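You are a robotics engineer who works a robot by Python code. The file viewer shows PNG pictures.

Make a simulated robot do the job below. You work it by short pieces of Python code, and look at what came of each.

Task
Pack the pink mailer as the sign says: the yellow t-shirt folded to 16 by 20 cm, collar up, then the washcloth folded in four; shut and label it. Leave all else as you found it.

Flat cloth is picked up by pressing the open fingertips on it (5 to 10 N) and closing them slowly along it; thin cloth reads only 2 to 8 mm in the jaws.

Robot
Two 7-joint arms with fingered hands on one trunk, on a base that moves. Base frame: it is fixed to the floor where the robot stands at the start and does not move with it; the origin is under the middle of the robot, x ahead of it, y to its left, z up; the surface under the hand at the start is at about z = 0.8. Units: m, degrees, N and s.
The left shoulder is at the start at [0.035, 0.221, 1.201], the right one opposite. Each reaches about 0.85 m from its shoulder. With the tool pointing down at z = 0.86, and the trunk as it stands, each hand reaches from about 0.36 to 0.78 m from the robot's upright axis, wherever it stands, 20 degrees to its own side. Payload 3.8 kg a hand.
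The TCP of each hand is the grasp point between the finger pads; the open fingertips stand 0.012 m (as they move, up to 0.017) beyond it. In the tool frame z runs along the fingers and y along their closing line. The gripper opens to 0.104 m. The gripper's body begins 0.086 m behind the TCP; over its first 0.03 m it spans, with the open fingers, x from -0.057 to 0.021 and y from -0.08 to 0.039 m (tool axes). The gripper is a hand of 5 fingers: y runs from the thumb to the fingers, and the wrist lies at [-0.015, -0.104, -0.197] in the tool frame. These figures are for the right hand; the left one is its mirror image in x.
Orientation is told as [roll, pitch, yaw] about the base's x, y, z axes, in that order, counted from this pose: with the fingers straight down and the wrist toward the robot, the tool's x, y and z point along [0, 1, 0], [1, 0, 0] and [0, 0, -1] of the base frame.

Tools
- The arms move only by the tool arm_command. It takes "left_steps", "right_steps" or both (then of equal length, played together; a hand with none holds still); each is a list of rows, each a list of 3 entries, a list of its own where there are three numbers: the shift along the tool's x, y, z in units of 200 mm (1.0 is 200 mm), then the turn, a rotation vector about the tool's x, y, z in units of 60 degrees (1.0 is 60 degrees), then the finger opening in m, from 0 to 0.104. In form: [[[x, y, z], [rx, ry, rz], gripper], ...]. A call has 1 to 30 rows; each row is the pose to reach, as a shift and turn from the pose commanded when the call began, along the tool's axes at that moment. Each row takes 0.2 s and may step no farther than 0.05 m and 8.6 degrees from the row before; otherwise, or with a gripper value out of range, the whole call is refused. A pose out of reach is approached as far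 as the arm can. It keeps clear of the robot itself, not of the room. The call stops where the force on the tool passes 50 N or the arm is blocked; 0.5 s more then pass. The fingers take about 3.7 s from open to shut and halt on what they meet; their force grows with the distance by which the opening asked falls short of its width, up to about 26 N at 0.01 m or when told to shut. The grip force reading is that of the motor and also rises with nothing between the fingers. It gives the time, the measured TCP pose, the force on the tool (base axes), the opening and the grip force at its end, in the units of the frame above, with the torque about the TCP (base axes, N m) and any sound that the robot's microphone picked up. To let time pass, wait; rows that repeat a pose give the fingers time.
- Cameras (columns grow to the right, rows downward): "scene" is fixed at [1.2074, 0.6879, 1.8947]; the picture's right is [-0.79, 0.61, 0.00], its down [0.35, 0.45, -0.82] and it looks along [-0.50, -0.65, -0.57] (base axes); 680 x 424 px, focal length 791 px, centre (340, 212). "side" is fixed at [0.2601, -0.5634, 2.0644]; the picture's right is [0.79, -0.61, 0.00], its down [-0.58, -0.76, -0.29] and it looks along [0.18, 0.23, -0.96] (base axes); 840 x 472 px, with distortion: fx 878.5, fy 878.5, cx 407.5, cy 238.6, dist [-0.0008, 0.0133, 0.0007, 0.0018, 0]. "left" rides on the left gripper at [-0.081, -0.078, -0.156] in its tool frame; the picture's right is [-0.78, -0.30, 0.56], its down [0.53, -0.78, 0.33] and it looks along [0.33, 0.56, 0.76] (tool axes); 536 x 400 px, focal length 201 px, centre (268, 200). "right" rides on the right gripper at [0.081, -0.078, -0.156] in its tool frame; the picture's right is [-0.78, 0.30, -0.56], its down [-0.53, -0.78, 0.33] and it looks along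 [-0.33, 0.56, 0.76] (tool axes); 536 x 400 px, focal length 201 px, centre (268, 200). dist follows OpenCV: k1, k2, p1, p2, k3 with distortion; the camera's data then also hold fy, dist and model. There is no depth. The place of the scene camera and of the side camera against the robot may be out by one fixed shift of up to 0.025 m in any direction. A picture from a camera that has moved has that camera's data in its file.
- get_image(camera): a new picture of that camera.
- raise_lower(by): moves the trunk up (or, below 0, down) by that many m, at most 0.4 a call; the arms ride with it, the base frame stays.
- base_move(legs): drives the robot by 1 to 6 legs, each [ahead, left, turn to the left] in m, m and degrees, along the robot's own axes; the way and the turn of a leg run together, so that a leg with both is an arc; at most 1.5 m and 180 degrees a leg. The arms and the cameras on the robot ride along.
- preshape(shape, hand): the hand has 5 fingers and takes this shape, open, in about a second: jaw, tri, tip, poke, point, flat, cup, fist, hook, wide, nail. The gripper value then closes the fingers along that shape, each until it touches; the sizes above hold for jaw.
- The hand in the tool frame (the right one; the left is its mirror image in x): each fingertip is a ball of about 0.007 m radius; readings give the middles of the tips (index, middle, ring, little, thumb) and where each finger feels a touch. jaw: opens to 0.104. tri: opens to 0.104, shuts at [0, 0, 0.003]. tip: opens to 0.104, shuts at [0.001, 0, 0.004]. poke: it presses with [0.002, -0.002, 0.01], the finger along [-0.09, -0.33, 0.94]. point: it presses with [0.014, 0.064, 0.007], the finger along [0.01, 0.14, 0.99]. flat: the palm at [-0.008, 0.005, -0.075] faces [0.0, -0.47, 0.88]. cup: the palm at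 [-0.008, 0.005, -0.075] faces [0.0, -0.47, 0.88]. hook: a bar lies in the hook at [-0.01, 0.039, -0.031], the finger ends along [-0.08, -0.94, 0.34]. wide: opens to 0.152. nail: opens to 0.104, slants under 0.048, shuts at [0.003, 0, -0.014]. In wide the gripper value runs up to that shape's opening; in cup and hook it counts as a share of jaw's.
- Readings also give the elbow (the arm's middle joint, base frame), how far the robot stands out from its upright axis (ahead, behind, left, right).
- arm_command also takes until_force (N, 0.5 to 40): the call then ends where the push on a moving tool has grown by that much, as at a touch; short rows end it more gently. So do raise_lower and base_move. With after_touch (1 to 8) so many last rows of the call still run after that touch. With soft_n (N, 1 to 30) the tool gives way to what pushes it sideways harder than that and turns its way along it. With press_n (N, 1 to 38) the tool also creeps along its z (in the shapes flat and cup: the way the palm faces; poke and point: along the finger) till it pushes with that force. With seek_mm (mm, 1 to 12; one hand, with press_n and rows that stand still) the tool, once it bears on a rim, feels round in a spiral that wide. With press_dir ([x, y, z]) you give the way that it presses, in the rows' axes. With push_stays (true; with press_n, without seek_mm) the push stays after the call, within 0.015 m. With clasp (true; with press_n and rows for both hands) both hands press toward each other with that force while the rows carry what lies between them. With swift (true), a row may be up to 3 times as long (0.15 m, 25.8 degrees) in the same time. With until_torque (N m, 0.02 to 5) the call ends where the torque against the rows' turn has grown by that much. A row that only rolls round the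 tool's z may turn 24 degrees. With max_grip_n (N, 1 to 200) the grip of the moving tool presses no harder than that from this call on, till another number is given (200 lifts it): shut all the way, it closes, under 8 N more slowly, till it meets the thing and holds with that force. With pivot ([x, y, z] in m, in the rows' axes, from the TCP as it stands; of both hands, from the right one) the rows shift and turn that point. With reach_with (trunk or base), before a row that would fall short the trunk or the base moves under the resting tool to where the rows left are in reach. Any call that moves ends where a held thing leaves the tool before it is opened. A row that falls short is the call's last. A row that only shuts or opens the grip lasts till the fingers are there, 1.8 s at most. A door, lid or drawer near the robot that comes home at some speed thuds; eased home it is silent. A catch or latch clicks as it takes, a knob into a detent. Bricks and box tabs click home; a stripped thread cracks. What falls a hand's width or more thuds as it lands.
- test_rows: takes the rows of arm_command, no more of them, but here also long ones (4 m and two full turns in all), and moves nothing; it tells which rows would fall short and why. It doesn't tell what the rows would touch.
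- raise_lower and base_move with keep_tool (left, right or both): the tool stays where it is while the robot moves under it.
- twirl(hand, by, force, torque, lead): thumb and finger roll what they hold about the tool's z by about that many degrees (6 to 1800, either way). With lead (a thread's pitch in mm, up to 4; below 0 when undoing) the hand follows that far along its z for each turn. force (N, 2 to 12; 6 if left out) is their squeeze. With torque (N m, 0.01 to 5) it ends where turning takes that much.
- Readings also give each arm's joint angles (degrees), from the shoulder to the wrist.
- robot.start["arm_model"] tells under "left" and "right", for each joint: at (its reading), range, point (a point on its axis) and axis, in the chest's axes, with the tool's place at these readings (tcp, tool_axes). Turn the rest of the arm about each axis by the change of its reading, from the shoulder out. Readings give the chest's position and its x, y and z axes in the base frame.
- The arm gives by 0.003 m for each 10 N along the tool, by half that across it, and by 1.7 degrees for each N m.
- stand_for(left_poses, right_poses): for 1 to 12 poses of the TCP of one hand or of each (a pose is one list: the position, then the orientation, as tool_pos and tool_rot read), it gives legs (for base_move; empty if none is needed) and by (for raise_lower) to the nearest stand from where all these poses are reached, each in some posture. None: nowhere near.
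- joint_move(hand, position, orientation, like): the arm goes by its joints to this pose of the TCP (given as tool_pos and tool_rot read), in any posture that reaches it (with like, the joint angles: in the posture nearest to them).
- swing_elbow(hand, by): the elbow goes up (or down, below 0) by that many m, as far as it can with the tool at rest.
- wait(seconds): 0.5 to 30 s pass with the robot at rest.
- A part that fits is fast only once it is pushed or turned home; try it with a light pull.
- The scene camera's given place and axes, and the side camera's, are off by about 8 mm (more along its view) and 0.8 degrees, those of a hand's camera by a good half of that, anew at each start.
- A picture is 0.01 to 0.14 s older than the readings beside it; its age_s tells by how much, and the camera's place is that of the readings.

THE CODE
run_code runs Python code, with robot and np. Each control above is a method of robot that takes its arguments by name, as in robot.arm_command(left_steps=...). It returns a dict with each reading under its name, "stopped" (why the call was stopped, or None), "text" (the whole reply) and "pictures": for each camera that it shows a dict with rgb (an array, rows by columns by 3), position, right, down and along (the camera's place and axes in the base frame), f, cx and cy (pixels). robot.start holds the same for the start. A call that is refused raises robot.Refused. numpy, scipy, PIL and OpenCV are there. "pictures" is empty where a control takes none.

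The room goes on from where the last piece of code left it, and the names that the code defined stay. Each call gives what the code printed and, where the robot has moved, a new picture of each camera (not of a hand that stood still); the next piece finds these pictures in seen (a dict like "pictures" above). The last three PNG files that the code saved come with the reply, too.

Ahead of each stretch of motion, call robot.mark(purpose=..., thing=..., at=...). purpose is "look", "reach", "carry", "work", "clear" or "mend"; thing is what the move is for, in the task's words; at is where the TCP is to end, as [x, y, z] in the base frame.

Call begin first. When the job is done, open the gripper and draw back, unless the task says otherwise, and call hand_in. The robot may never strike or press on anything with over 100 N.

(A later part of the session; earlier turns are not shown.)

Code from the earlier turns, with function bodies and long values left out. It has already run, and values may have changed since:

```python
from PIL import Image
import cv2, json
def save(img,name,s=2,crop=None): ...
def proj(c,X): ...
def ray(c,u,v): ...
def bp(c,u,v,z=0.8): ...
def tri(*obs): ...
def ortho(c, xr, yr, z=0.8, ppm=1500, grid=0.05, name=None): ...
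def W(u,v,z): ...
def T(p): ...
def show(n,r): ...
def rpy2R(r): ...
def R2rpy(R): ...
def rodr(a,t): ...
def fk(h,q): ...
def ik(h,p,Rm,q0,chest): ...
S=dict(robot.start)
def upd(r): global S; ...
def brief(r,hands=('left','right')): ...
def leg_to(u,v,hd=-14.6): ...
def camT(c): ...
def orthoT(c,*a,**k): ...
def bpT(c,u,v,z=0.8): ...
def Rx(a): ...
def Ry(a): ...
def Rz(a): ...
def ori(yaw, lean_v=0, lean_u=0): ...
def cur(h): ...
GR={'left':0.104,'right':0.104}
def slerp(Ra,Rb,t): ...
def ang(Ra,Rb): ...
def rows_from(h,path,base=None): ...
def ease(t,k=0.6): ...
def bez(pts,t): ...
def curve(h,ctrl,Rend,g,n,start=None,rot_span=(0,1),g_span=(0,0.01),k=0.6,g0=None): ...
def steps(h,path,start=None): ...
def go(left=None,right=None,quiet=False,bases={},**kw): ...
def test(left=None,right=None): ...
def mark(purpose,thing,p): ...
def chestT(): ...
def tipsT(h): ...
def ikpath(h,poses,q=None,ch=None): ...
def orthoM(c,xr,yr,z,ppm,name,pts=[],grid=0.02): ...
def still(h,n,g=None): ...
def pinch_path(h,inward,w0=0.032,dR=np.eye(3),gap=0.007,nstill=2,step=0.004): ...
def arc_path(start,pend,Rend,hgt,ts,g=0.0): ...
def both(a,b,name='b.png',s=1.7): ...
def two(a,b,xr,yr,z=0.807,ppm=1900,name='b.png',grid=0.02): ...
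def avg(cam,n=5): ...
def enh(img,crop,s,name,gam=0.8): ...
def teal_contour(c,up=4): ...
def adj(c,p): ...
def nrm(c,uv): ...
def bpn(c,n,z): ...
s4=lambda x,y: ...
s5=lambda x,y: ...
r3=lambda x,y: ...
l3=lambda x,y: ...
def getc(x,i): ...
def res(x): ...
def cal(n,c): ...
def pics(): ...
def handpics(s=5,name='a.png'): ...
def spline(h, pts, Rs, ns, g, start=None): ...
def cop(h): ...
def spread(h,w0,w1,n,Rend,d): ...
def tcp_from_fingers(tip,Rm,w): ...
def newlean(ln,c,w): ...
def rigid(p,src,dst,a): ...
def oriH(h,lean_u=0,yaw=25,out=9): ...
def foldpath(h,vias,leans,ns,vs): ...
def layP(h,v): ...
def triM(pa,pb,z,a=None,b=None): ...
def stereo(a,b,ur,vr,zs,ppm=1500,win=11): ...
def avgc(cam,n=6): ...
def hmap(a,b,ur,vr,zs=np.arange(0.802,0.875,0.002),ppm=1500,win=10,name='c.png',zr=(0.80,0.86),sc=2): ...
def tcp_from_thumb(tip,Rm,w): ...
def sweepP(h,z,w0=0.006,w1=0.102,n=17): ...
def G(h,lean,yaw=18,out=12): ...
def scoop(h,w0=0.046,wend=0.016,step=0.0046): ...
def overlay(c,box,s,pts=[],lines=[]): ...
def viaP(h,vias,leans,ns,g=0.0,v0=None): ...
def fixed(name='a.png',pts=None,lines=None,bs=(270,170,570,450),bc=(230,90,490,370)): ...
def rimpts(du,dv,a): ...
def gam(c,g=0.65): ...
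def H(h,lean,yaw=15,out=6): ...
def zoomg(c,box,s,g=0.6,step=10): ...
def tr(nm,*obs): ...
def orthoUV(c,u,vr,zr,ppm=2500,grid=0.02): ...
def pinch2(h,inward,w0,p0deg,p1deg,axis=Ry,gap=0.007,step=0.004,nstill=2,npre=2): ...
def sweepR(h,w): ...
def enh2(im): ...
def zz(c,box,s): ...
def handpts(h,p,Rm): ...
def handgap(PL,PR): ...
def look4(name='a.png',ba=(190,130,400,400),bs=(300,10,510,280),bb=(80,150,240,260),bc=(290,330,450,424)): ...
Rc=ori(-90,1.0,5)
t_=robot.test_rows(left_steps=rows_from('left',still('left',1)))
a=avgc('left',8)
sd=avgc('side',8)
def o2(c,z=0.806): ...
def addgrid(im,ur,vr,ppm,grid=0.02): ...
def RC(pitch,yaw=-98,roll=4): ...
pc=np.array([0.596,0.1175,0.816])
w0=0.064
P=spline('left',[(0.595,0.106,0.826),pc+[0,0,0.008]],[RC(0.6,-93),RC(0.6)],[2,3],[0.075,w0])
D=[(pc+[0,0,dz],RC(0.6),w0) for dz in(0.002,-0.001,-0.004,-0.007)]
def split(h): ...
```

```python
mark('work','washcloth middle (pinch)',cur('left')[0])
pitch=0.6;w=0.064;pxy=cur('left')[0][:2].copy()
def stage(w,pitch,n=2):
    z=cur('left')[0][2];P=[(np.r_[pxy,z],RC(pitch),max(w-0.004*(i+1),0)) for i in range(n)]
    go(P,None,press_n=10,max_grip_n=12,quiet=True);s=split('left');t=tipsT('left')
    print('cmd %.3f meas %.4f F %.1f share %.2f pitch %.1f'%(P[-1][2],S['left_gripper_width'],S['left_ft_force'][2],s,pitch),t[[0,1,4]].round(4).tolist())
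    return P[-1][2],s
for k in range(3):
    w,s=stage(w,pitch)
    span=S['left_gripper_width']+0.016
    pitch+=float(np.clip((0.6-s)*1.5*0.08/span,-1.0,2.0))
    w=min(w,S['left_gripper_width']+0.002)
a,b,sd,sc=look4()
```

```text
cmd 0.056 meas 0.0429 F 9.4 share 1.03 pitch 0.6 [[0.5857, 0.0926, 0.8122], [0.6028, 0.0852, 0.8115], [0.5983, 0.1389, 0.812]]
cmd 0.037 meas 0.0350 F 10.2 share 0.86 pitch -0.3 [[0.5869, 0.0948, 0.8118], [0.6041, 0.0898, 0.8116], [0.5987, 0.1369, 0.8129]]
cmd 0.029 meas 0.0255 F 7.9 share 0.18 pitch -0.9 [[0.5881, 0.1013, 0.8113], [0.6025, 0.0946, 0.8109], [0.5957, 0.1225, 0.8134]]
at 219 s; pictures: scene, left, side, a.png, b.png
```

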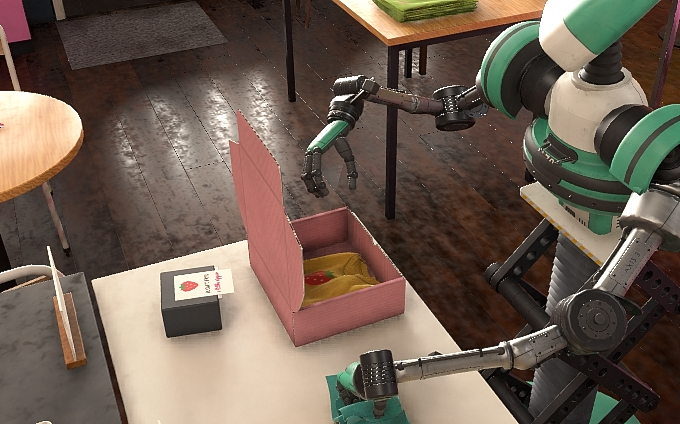

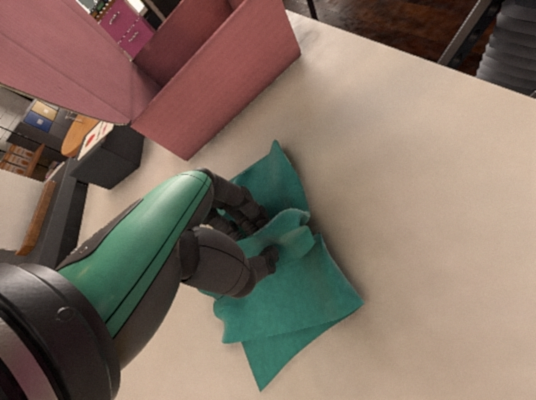

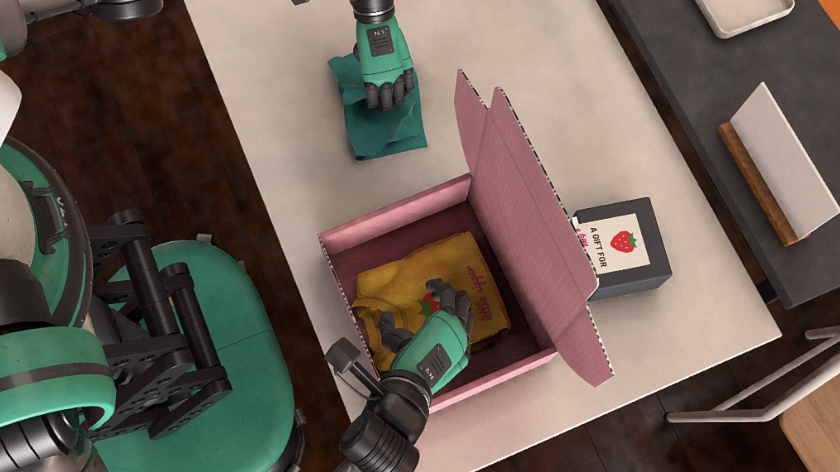

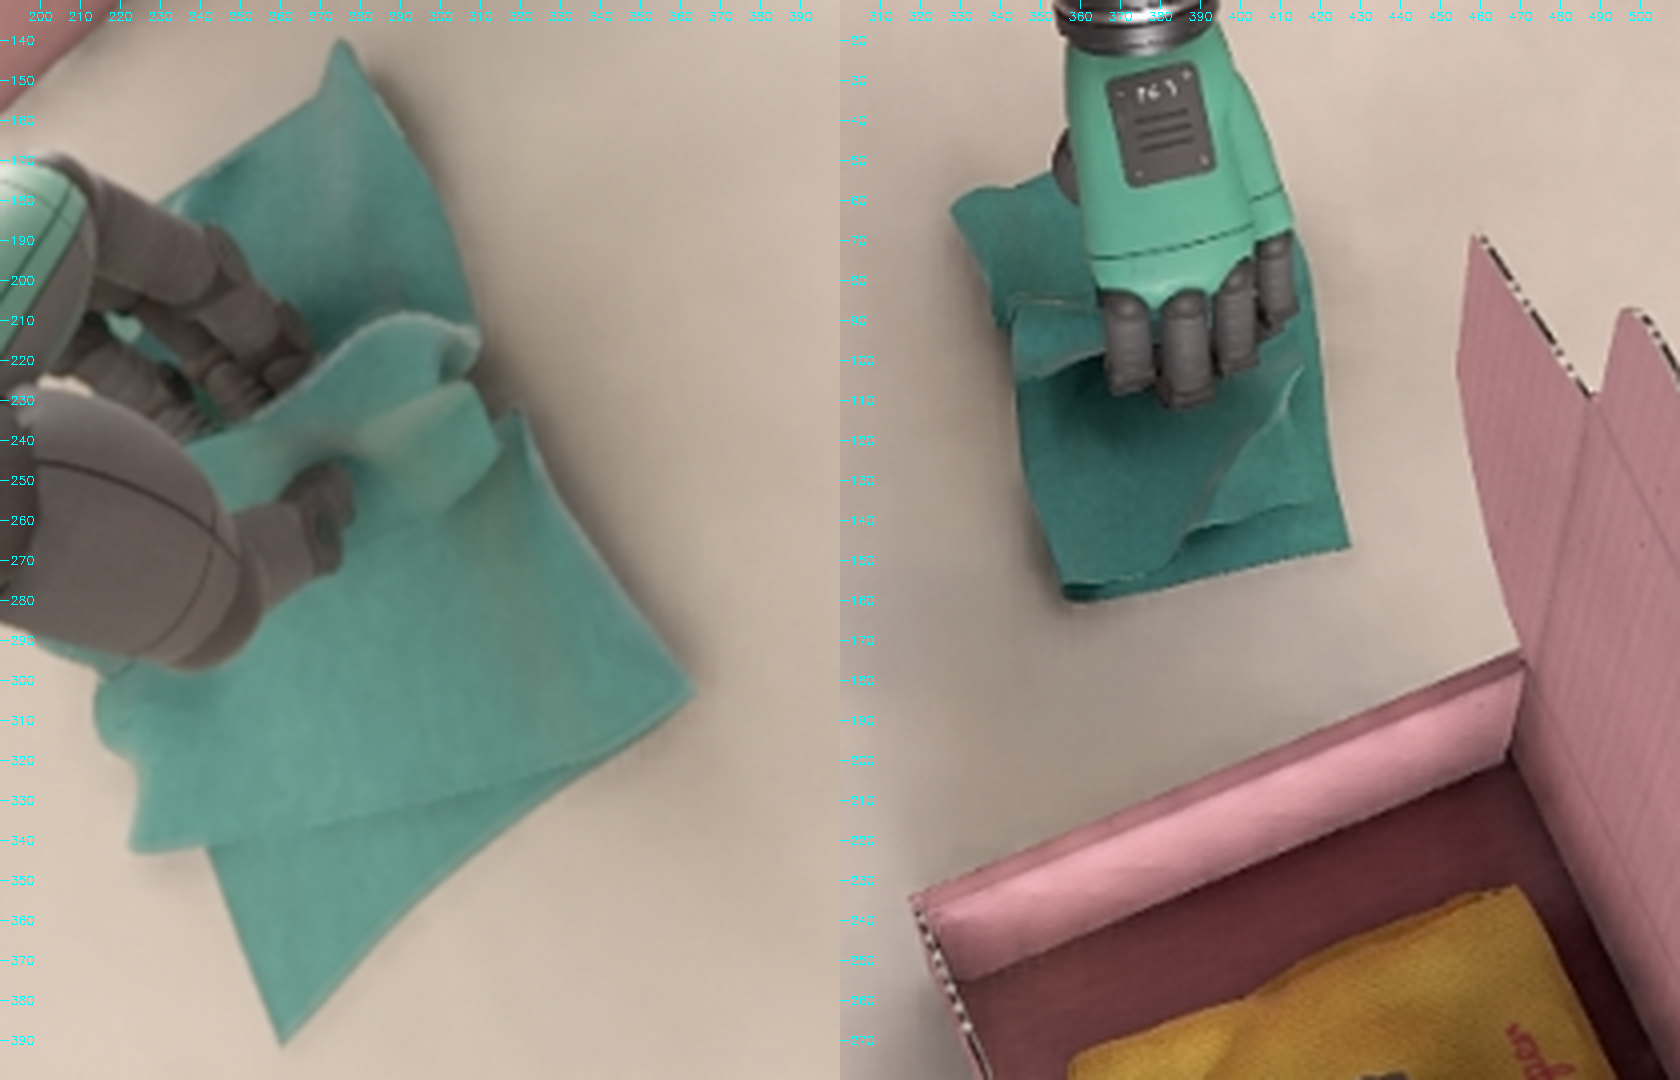

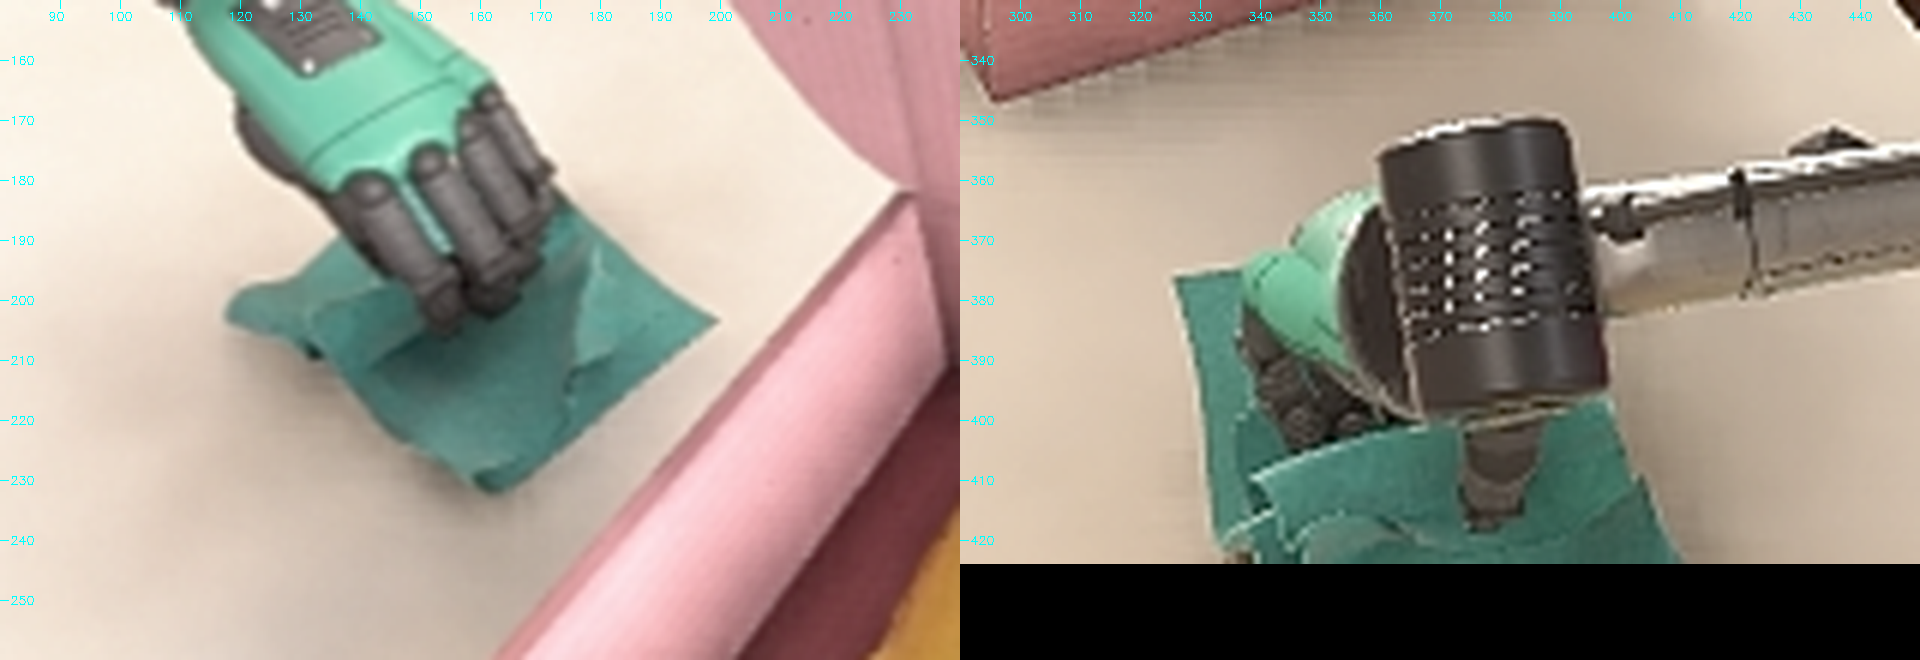

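```python
z=cur('left')[0][2]
P=[(np.r_[pxy,z],RC(2.5),w_) for w_ in(0.02,0.015,0.01,0.005,0.0,0.0)]
r=go(P,None,press_n=8,max_grip_n=12)
mark('carry','washcloth',(0.56,0.11,0.99))
p0,Rm=cur('left')
P=spline('left',[p0+[0,-0.002,0.012],p0+[0,-0.004,0.055]],[RC(2),RC(0)],[2,3],0.0)
r=go(P,None)
t=tipsT('left');print(np.linalg.norm(t[0]-t[4]),np.linalg.norm(t[1]-t[4]))
a,b,sd,sc=look4()
```

```text
t 220.5 stopped: None
  left uvz [0.5965 0.1178 0.8136] rpyT [ -3.9  -2.3 -98. ] F [-0.1 -1.1  8.4] w 0.0129 gf 11.5 q [56.3, 23.9, -44.9, 50.9, 86.7, -86.1, -85.2]
  right uvz [ 0.4984 -0.2598  1.0217] rpyT [39.4 -6.4  7.8] F [ 0.  -0.1 -0.5] w 0.0498 gf 0.1 q [2.4, 47.8, 13.8, 122.9, 80.8, -66.9, 22.7]
  | left joints allow a turn about the tool's z of: [20.0, -220.0]
t 222.1 stopped: None
  left uvz [0.5955 0.1144 0.8642] rpyT [ -4.5   0.  -97.9] F [ 0.1 -0.2  0.1] w 0.0091 gf 12.0 q [58.4, 26.4, -44.3, 59.5, 85.8, -90.1, -76.6]
  right uvz [ 0.4992 -0.2594  1.0213] rpyT [39.4 -6.3  7.8] F [ 0.   0.  -0.6] w 0.0498 gf 0.0 q [2.5, 47.8, 13.8, 122.9, 80.8, -66.9, 22.7]
  | left joints allow a turn about the tool's z of: [30.0, -160.0]
0.016837161280928558 0.021504883166388017
at 222 s; pictures: scene, left, side, a.png, b.png
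```

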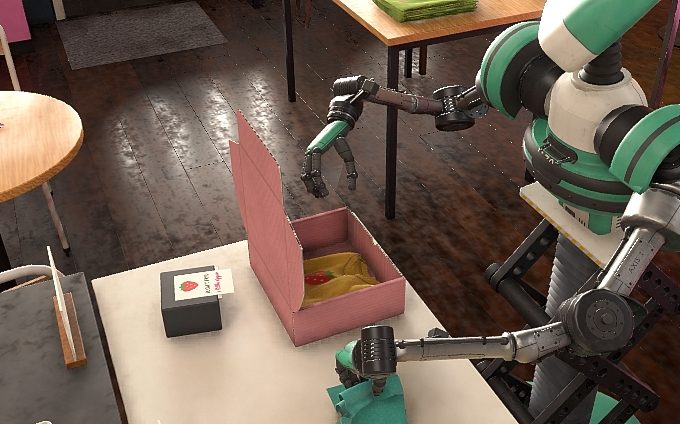

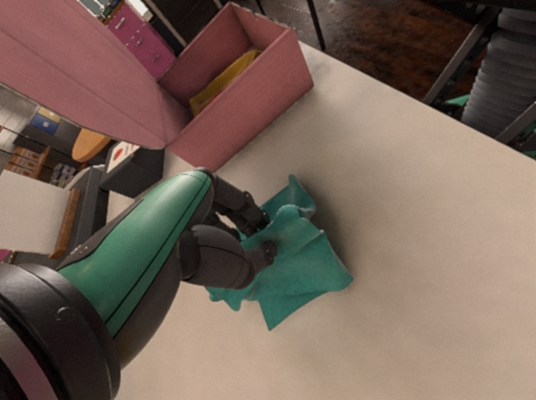

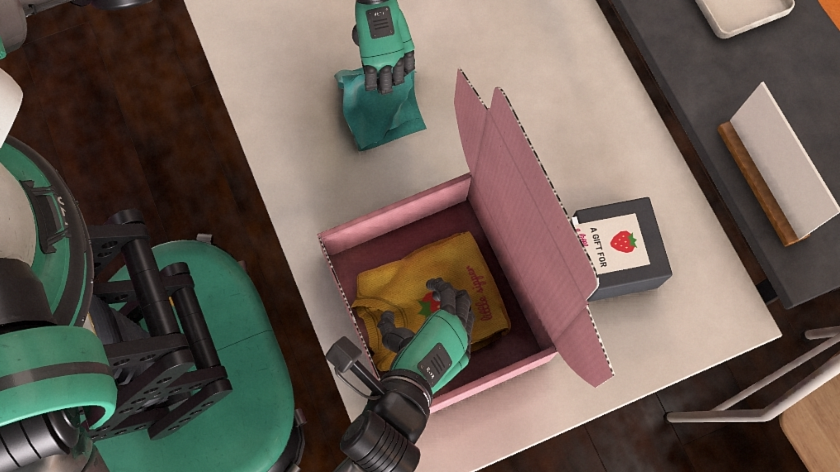

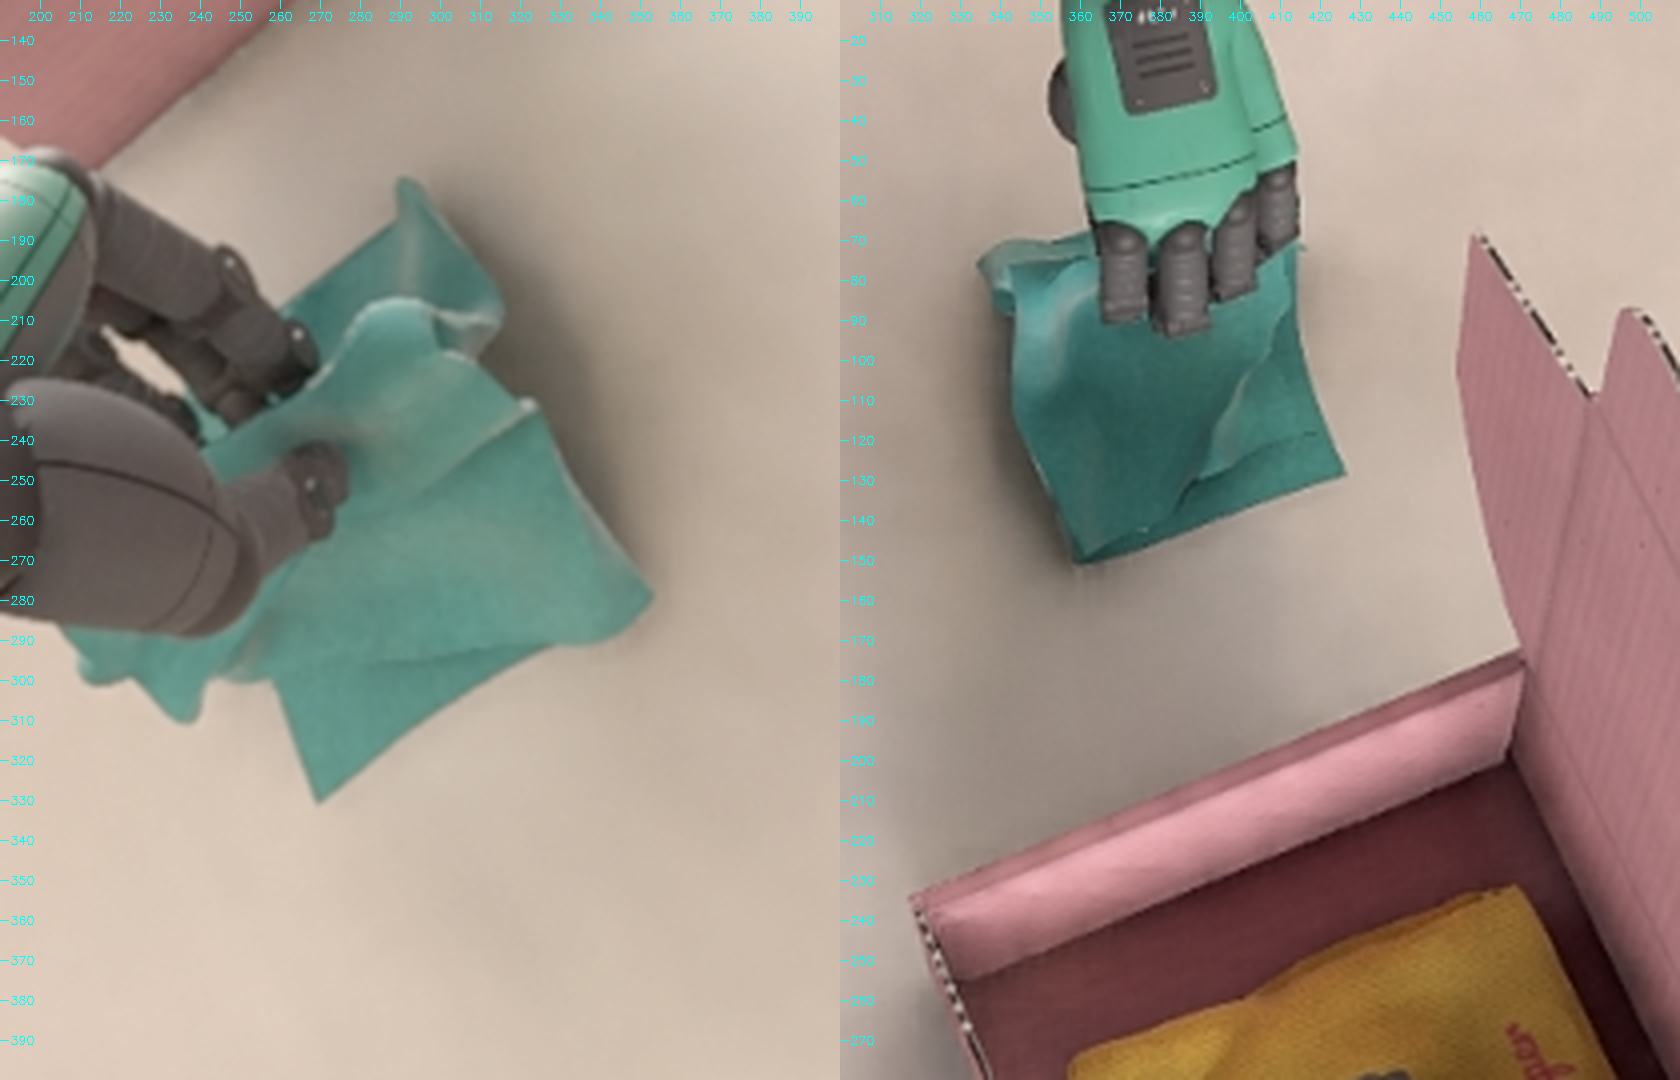

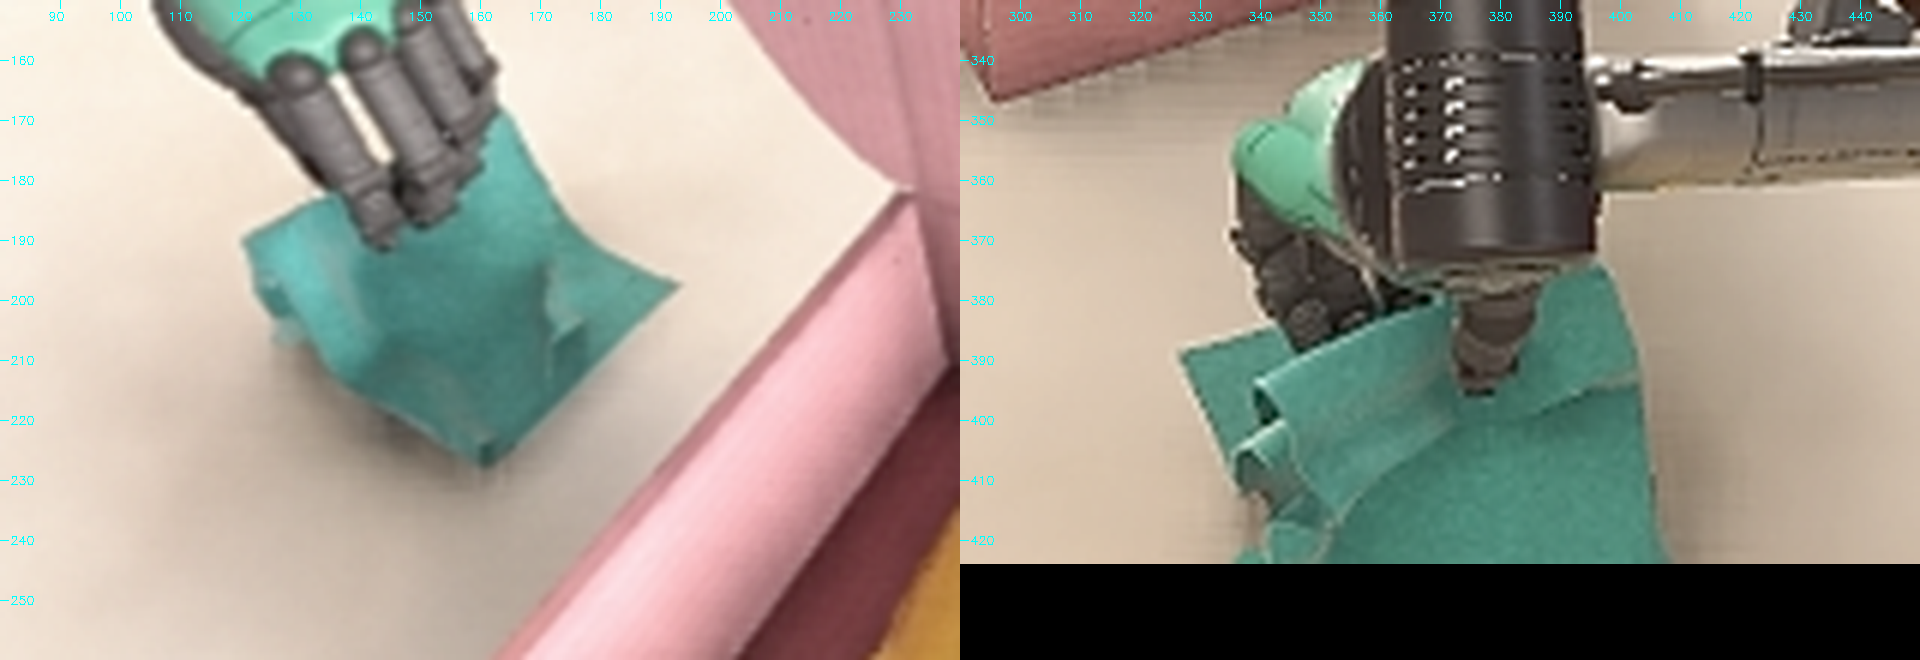

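```python
import inspect
print(cur('left'), cur('right'))
```

```text
(array([0.5955, 0.1144, 0.8642]), array([[ 0.9875, -0.1374, -0.0777],
       [-0.137 , -0.9905,  0.0108],
       [-0.0785, -0.    , -0.9969]])) (array([ 0.4992, -0.2594,  1.0213]), array([[-0.1739,  0.9848, -0.0021],
       [ 0.7561,  0.1349,  0.6404],
       [ 0.6309,  0.1097, -0.7681]]))
at 222 s; pictures: none, as the robot has not moved
```

```python
sd,sc=fixed('a.png',bs=(100,60,600,460),bc=(200,60,560,400)) if False else (avgc('side'),avgc('scene'))
Image.fromarray(sd['rgb'].astype(np.uint8)).resize((1680,944),Image.LANCZOS).save('a.png')
Image.fromarray(sc['rgb'].astype(np.uint8)).resize((1700,1060),Image.LANCZOS).save('b.png')
a,b=pics()
Image.fromarray(np.hstack([a['rgb'],b['rgb']]).astype(np.uint8)).resize((1930,720),Image.LANCZOS).save('c.png')
print({k:v for k,v in S.items() if k not in('text',)})
```

```text
3), dtype=uint8)}, 'right': {'position': array([ 0.2073, -0.3242,  1.1131]), 'right': array([ 0.2992, -0.7762,  0.5549]), 'down': array([-0.7781, -0.5351, -0.329 ]), 'along': array([ 0.5523, -0.3333, -0.7641]), 'f': 201.3, 'cx': 268.0, 'cy': 200.0, 'age_s': 0.09, 'rgb': array([[[ 77, 130, 118],
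        [ 83, 138, 126],
        [ 85, 141, 128],
        ...,
        [211, 144, 147],
        [211, 144, 146],
        [209, 143, 147]],

       [[ 87, 142, 130],
        [ 88, 144, 131],
        [ 89, 145, 132],
        ...,
        [211, 144, 148],
        [210, 143, 147],
        [212, 146, 149]],

       [[ 90, 146, 135],
        [ 93, 149, 136],
        [ 91, 148, 134],
        ...,
        [216, 149, 153],
        [213, 145, 151],
        [213, 145, 150]],

       ...,

       [[ 43,  26,  21],
        [ 43,  27,  22],
        [ 46,  31,  27],
        ...,
        [ 34,  27,  29],
        [ 32,  27,  26],
        [ 34,  26,  26]],

       [[ 44,  26,  21],
        [ 45,  29,  24],
        [ 45,  30,  26],
        ...,
        [ 36,  30,  31],
        [ 36,  29,  30],
        [ 36,  27,  28]],

       [[ 46,  31,  25],
        [ 46,  30,  25],
        [ 44,  29,  24],
        ...,
        [ 34,  27,  26],
        [ 37,  28,  30],
        [ 40,  30,  31]]], shape=(400, 536, 3), dtype=uint8)}, 'left': {'position': array([ 0.4156, -0.1165,  1.1092]), 'right': array([-0.2985, -0.7778, -0.5531]), 'down': array([-0.7759,  0.5353, -0.3338]), 'along': array([ 0.5557,  0.3295, -0.7632]), 'f': 201.3, 'cx': 268.0, 'cy': 200.0, 'age_s': 0.09, 'rgb': array([[[178, 158, 139],
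        [179, 159, 140],
        [181, 161, 142],
        ...,
        [149,  94,  92],
        [148,  93,  90],
        [146,  90,  90]],

       [[179, 159, 141],
        [180, 158, 140],
        [182, 160, 142],
        ...,
        [149,  93,  91],
        [150,  93,  92],
        [150,  91,  92]],

       [[180, 160, 142],
        [179, 157, 139],
        [179, 158, 140],
        ...,
        [150,  94,  93],
        [152,  95,  95],
        [152,  94,  94]],

       ...,

       [[ 32,  29,  27],
        [ 30,  27,  25],
        [ 28,  26,  25],
        ...,
        [ 61, 109,  85],
        [ 59, 106,  82],
        [ 56, 103,  79]],

       [[ 33,  31,  29],
        [ 32,  29,  28],
        [ 30,  28,  27],
        ...,
        [ 58, 106,  81],
        [ 55, 104,  78],
        [ 56, 104,  79]],

       [[ 35,  32,  30],
        [ 36,  33,  29],
        [ 33,  30,  27],
        ...,
        [ 55, 103,  79],
        [ 55, 104,  78],
        [ 56, 105,  78]]], shape=(400, 536, 3), dtype=uint8)}, 'side': {'position': array([ 0.2601, -0.5634,  2.0644]), 'right': array([ 0.7924, -0.61  ,  0.    ]), 'down': array([-0.5835, -0.758 , -0.2915]), 'along': array([ 0.1778,  0.231 , -0.9566]), 'f': 878.5, 'cx': 407.5, 'cy': 238.6, 'fy': 878.5, 'dist': array([-0.0008,  0.0133,  0.0007,  0.0018,  0.    ]), 'model': 'radial', 'age_s': 0.084, 'rgb': array([[[ 49,  27,  15],
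        [ 50,  24,  15],
        [ 46,  22,  12],
        ...,
        [201, 104,  41],
        [203, 103,  42],
        [213, 110,  49]],

       [[ 48,  25,  15],
        [ 46,  21,  12],
        [ 46,  22,  13],
        ...,
        [207, 108,  45],
        [209, 108,  45],
        [210, 108,  46]],

       [[ 47,  24,  14],
        [ 45,  22,  13],
        [ 46,  22,  14],
        ...,
        [210, 110,  46],
        [213, 112,  47],
        [209, 108,  44]],

       ...,

       [[ 77,  73,  72],
        [ 73,  70,  69],
        [144, 141, 142],
        ...,
        [173, 126,  92],
        [174, 128,  95],
        [173, 129,  93]],

       [[ 76,  71,  71],
        [ 78,  76,  76],
        [229, 227, 229],
        ...,
        [175, 129,  93],
        [176, 131,  94],
        [176, 134,  95]],

       [[ 76,  71,  69],
        [ 76,  72,  73],
        [232, 231, 233],
        ...,
        [173, 128,  92],
        [173, 129,  92],
        [174, 132,  94]]], shape=(472, 840, 3), dtype=uint8)}}, 'arm_model': {'left': {'at': [42.15, 2.26, -44.97, 103.55, 1.93, -101.97, 45.51], 'range': [[-66.0, 170.0], [-23.0, 147.0], [-147.0, 147.0], [2.0, 144.0], [-164.0, 164.0], [-115.0, 115.0], [-172.0, 172.0]], 'point': [[0.0398, 0.1522, 0.0002], [0.0398, 0.2212, 0.0002], [0.0986, 0.2247, -0.0647], [0.2517, 0.2118, -0.2026], [0.3137, 0.1351, -0.1562], [0.3964, -0.0201, -0.019], [0.4332, -0.0203, -0.0599]], 'axis': [[0.0, -1.0, 0.0001], [0.7413, 0.0001, 0.6712], [-0.6707, -0.0393, 0.7407], [-0.5051, -0.707, -0.4949], [-0.3709, 0.6957, -0.6152], [-0.531, -0.7023, -0.474], [-0.6684, 0.0033, 0.7438]], 'slides': [False, False, False, False, False, False, False], 'tcp': [0.5175, -0.0359, -0.2065], 'tool_axes': [[0.0006, 1.0, -0.0039], [0.9963, -0.0003, 0.0861], [0.0861, -0.0039, -0.9963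]], '_ax': array([[ 0.    , -1.    ,  0.0001],
       [ 0.7413,  0.0001,  0.6712],
       [-0.6707, -0.0393,  0.7407],
       [-0.5051, -0.707 , -0.4949],
       [-0.3709,  0.6957, -0.6152],
       [-0.531 , -0.7023, -0.474 ],
       [-0.6684,  0.0033,  0.7438]]), '_pt': array([[ 0.0398,  0.1522,  0.0002],
       [ 0.0398,  0.2212,  0.0002],
       [ 0.0986,  0.2247, -0.0647],
       [ 0.2517,  0.2118, -0.2026],
       [ 0.3137,  0.1351, -0.1562],
       [ 0.3964, -0.0201, -0.019 ],
       [ 0.4332, -0.0203, -0.0599]]), '_R': array([[ 0.0006,  0.9963,  0.0861],
       [ 1.    , -0.0003, -0.0039],
       [-0.0039,  0.0861, -0.9963]])}, 'right': {'at': [27.15, 142.38, -61.72, 143.98, 41.92, -4.93, 70.18], 'range': [[-66.0, 170.0], [-23.0, 147.0], [-147.0, 147.0], [2.0, 144.0], [-164.0, 164.0], [-115.0, 115.0], [-172.0, 172.0]], 'point': [[0.0398, -0.1519, 0.0003], [0.0398, -0.221, 0.0003], [0.0081, -0.2744, 0.062], [-0.0461, -0.4198, 0.1983], [0.0355, -0.4384, 0.1283], [0.1882, -0.4198, -0.0332], [0.2248, -0.4197, -0.0742]], 'axis': [[0.0, -1.0, 0.0001], [-0.8898, 0.0, -0.4564], [-0.3615, -0.6103, 0.7048], [0.6516, 0.3753, 0.6592], [0.6846, 0.0833, -0.7241], [0.7031, -0.3374, 0.6259], [0.6656, 0.0025, -0.7463]], 'slides': [False, False, False, False, False, False, False], 'tcp': [0.3085, -0.4043, -0.2211], 'tool_axes': [[-0.003, 1.0, 0.0006], [0.9966, 0.0029, 0.0824], [0.0824, 0.0009, -0.9966]], '_ax': array([[ 0.    , -1.    ,  0.0001],
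       [-0.8898,  0.    , -0.4564],
       [-0.3615, -0.6103,  0.7048],
       [ 0.6516,  0.3753,  0.6592],
       [ 0.6846,  0.0833, -0.7241],
       [ 0.7031, -0.3374,  0.6259],
       [ 0.6656,  0.0025, -0.7463]]), '_pt': array([[ 0.0398, -0.1519,  0.0003],
       [ 0.0398, -0.221 ,  0.0003],
       [ 0.0081, -0.2744,  0.062 ],
       [-0.0461, -0.4198,  0.1983],
       [ 0.0355, -0.4384,  0.1283],
       [ 0.1882, -0.4198, -0.0332],
       [ 0.2248, -0.4197, -0.0742]]), '_R': array([[-0.003 ,  0.9966,  0.0824],
       [ 1.    ,  0.0029,  0.0009],
       [ 0.0006,  0.0824, -0.9966]])}}, "left joints allow a turn about the tool's z of": [30.0, -160.0], "right joints allow a turn about the tool's z of": [150.0, -180.0], 'left_mean force': [-0.16, -0.65, 8.02], 'right_mean force': [-0.04, -0.21, -0.45], 'right_touch': [None, None, None, None, [0.0041, -0.0274, 0.0121]], 'stopped in row 3 (right hand)': 'the held thing left the tool; the commanded pose is now the measured one', 'stopped in row 4 (left hand)': "the force on the tool changed by as much as was asked; the commanded pose now lies on the row's line, as far along as the tool got", 'stopped in row 5 (right hand)': "the force on the tool changed by as much as was asked; the commanded pose now lies on the row's line, as far along as the tool got", 'stopped in row 4 (right hand)': "the force on the tool changed by as much as was asked; the commanded pose now lies on the row's line, as far along as the tool got", 'stopped in row 5 (left hand)': "the force on the tool changed by as much as was asked; the commanded pose now lies on the row's line, as far along as the tool got", 'stopped in row 3 (left hand)': 'the held thing left the tool; the commanded pose is now the measured one'}
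at 222 s; pictures: a.png, b.png, c.png
```

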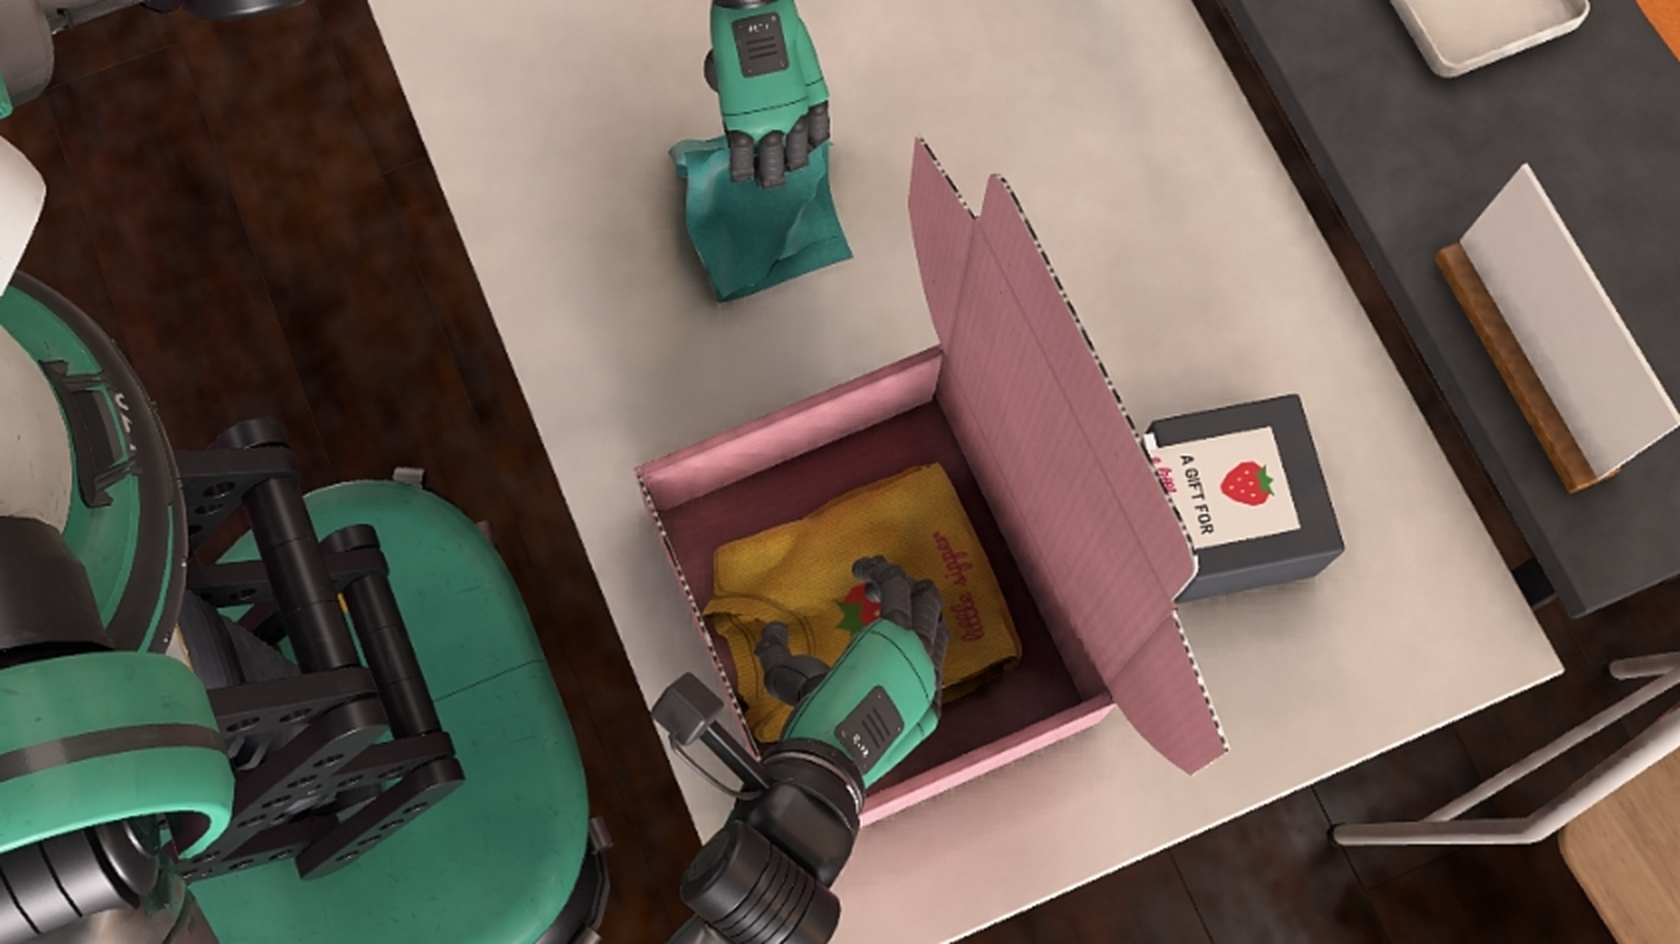

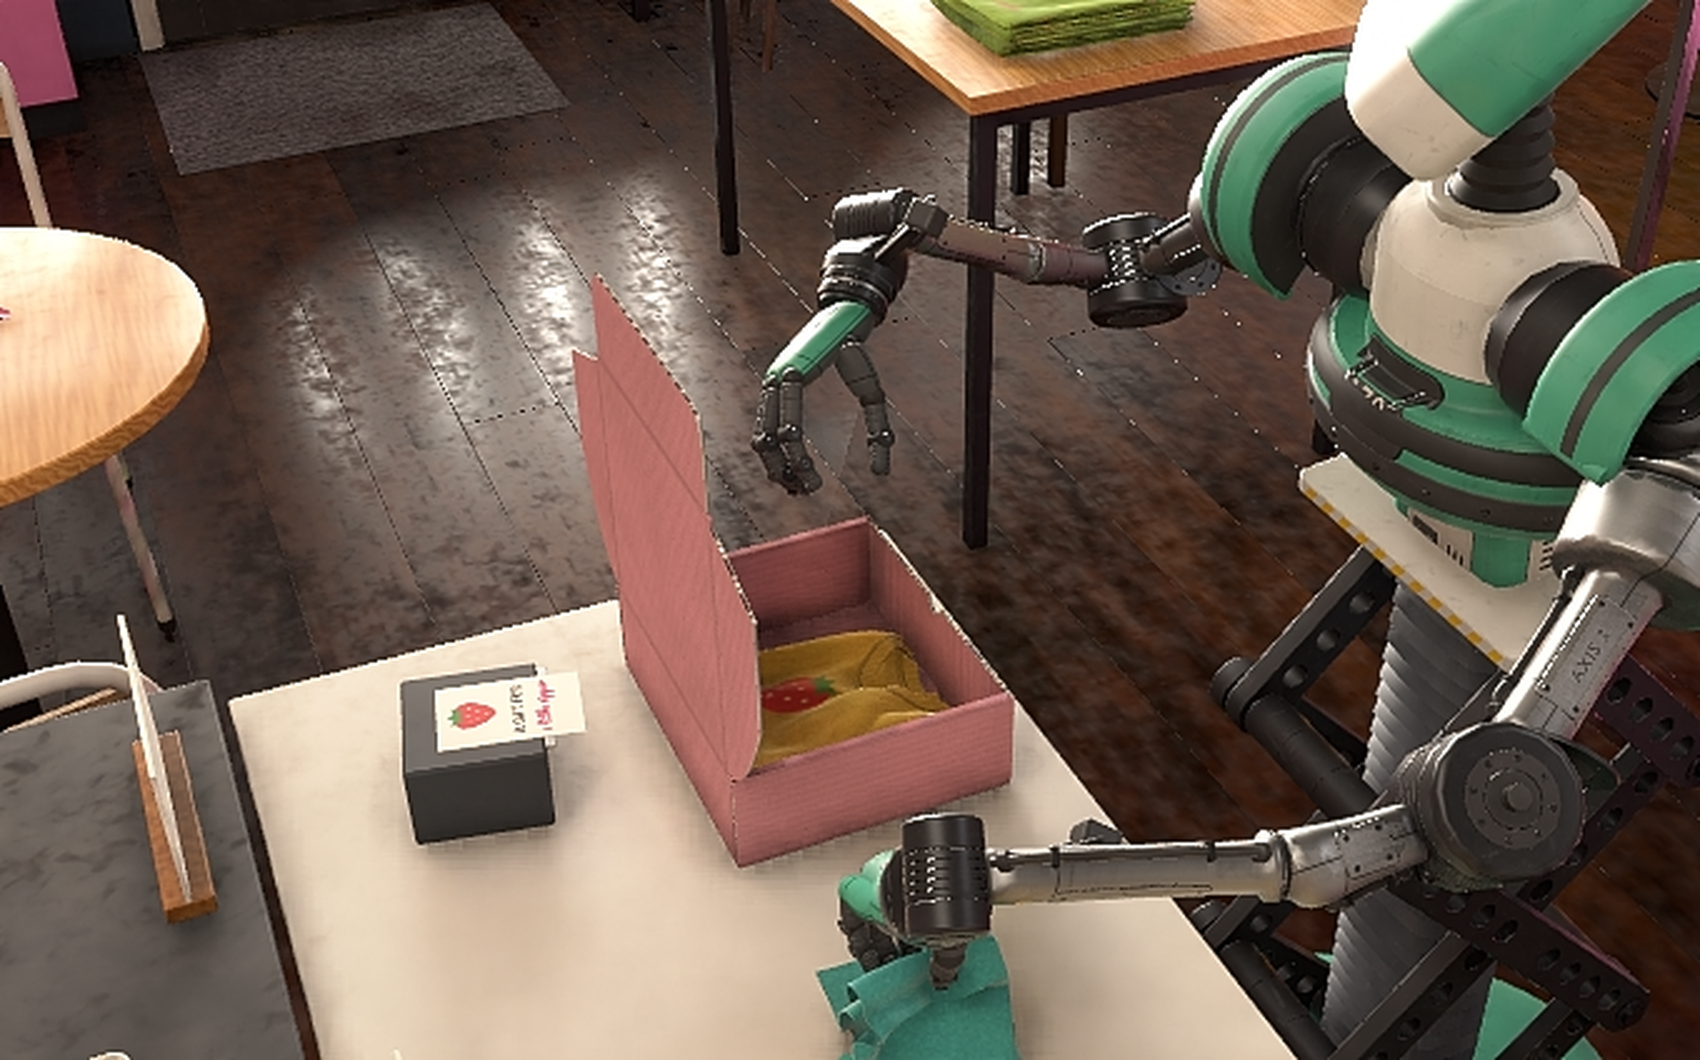

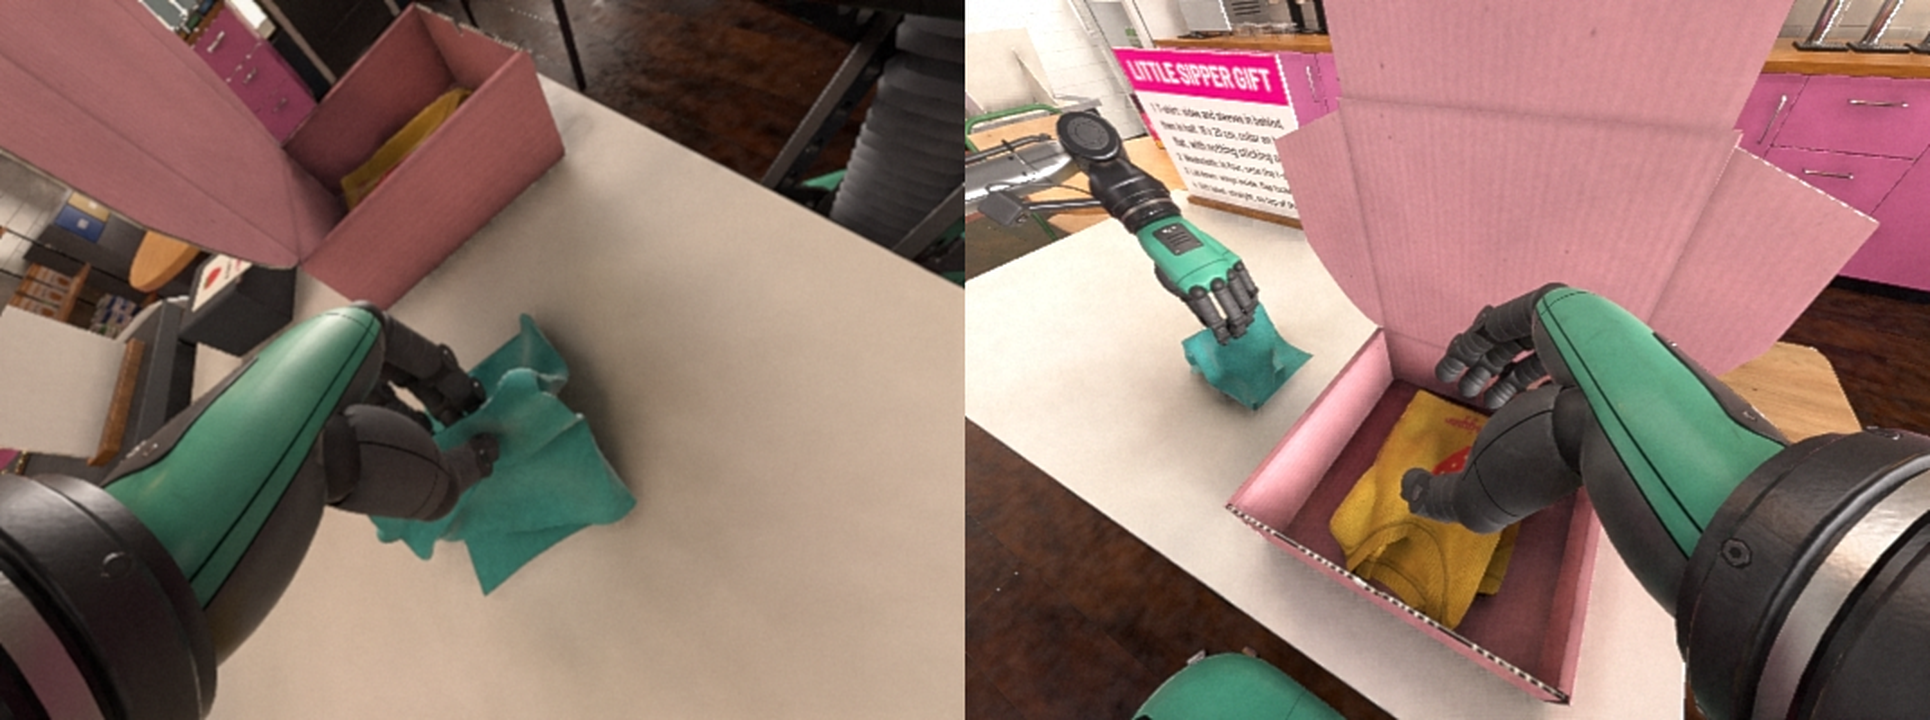

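```python
end=np.array([0.555,0.085,1.02])
PL=curve('left',[np.array([0.5955,0.114,0.95]),np.array([0.58,0.11,1.0]),end],RC(0),GR['left'],9)
print(steps('left',PL),GR)
test(left=PL)
mark('carry','washcloth',end)
r=go(left=PL,max_grip_n=12)
a,b=pics()
sd=avgc('side');sc=avgc('scene')
def crop(c,box,s): return np.array(Image.fromarray(c['rgb'].astype(np.uint8)).crop(box).resize(((box[2]-box[0])*s,(box[3]-box[1])*s),Image.LANCZOS))
Image.fromarray(np.hstack([a['rgb'],b['rgb']]).astype(np.uint8)).resize((1930,720),Image.LANCZOS).save('c.png')
Image.fromarray(np.hstack([crop(sd,(280,0,480,200),4),crop(sc,(270,224,470,424),4)])).save('a.png')
```

```text
(np.float64(0.0266), np.float64(0.1)) {'left': 0.0, 'right': np.float64(0.05)}
every row is in reach
left fingertips at the last pose, as now bent (base frame): [[0.548, -0.066, 1.016], [0.564, -0.072, 1.016], [0.581, -0.076, 1.018], [0.594, -0.084, 1.029], [0.559, -0.053, 1.019]]
t 224.5 stopped: None
  left uvz [0.5548 0.0845 1.0194] rpyT [ -3.6   0.3 -97.9] F [ 0.1 -0.2  0.1] w 0.008 gf 12.0 q [64.3, 31.5, -40.0, 82.6, 91.9, -99.5, -53.9]
  right uvz [ 0.4993 -0.2594  1.0212] rpyT [39.4 -6.3  7.8] F [ 0.1  0.2 -0.5] w 0.0498 gf 0.2 q [2.5, 47.8, 13.8, 122.9, 80.8, -66.9, 22.7]
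  | left joints allow a turn about the tool's z of: [110.0, -240.0]
at 225 s; pictures: scene, left, side, c.png, a.png
```

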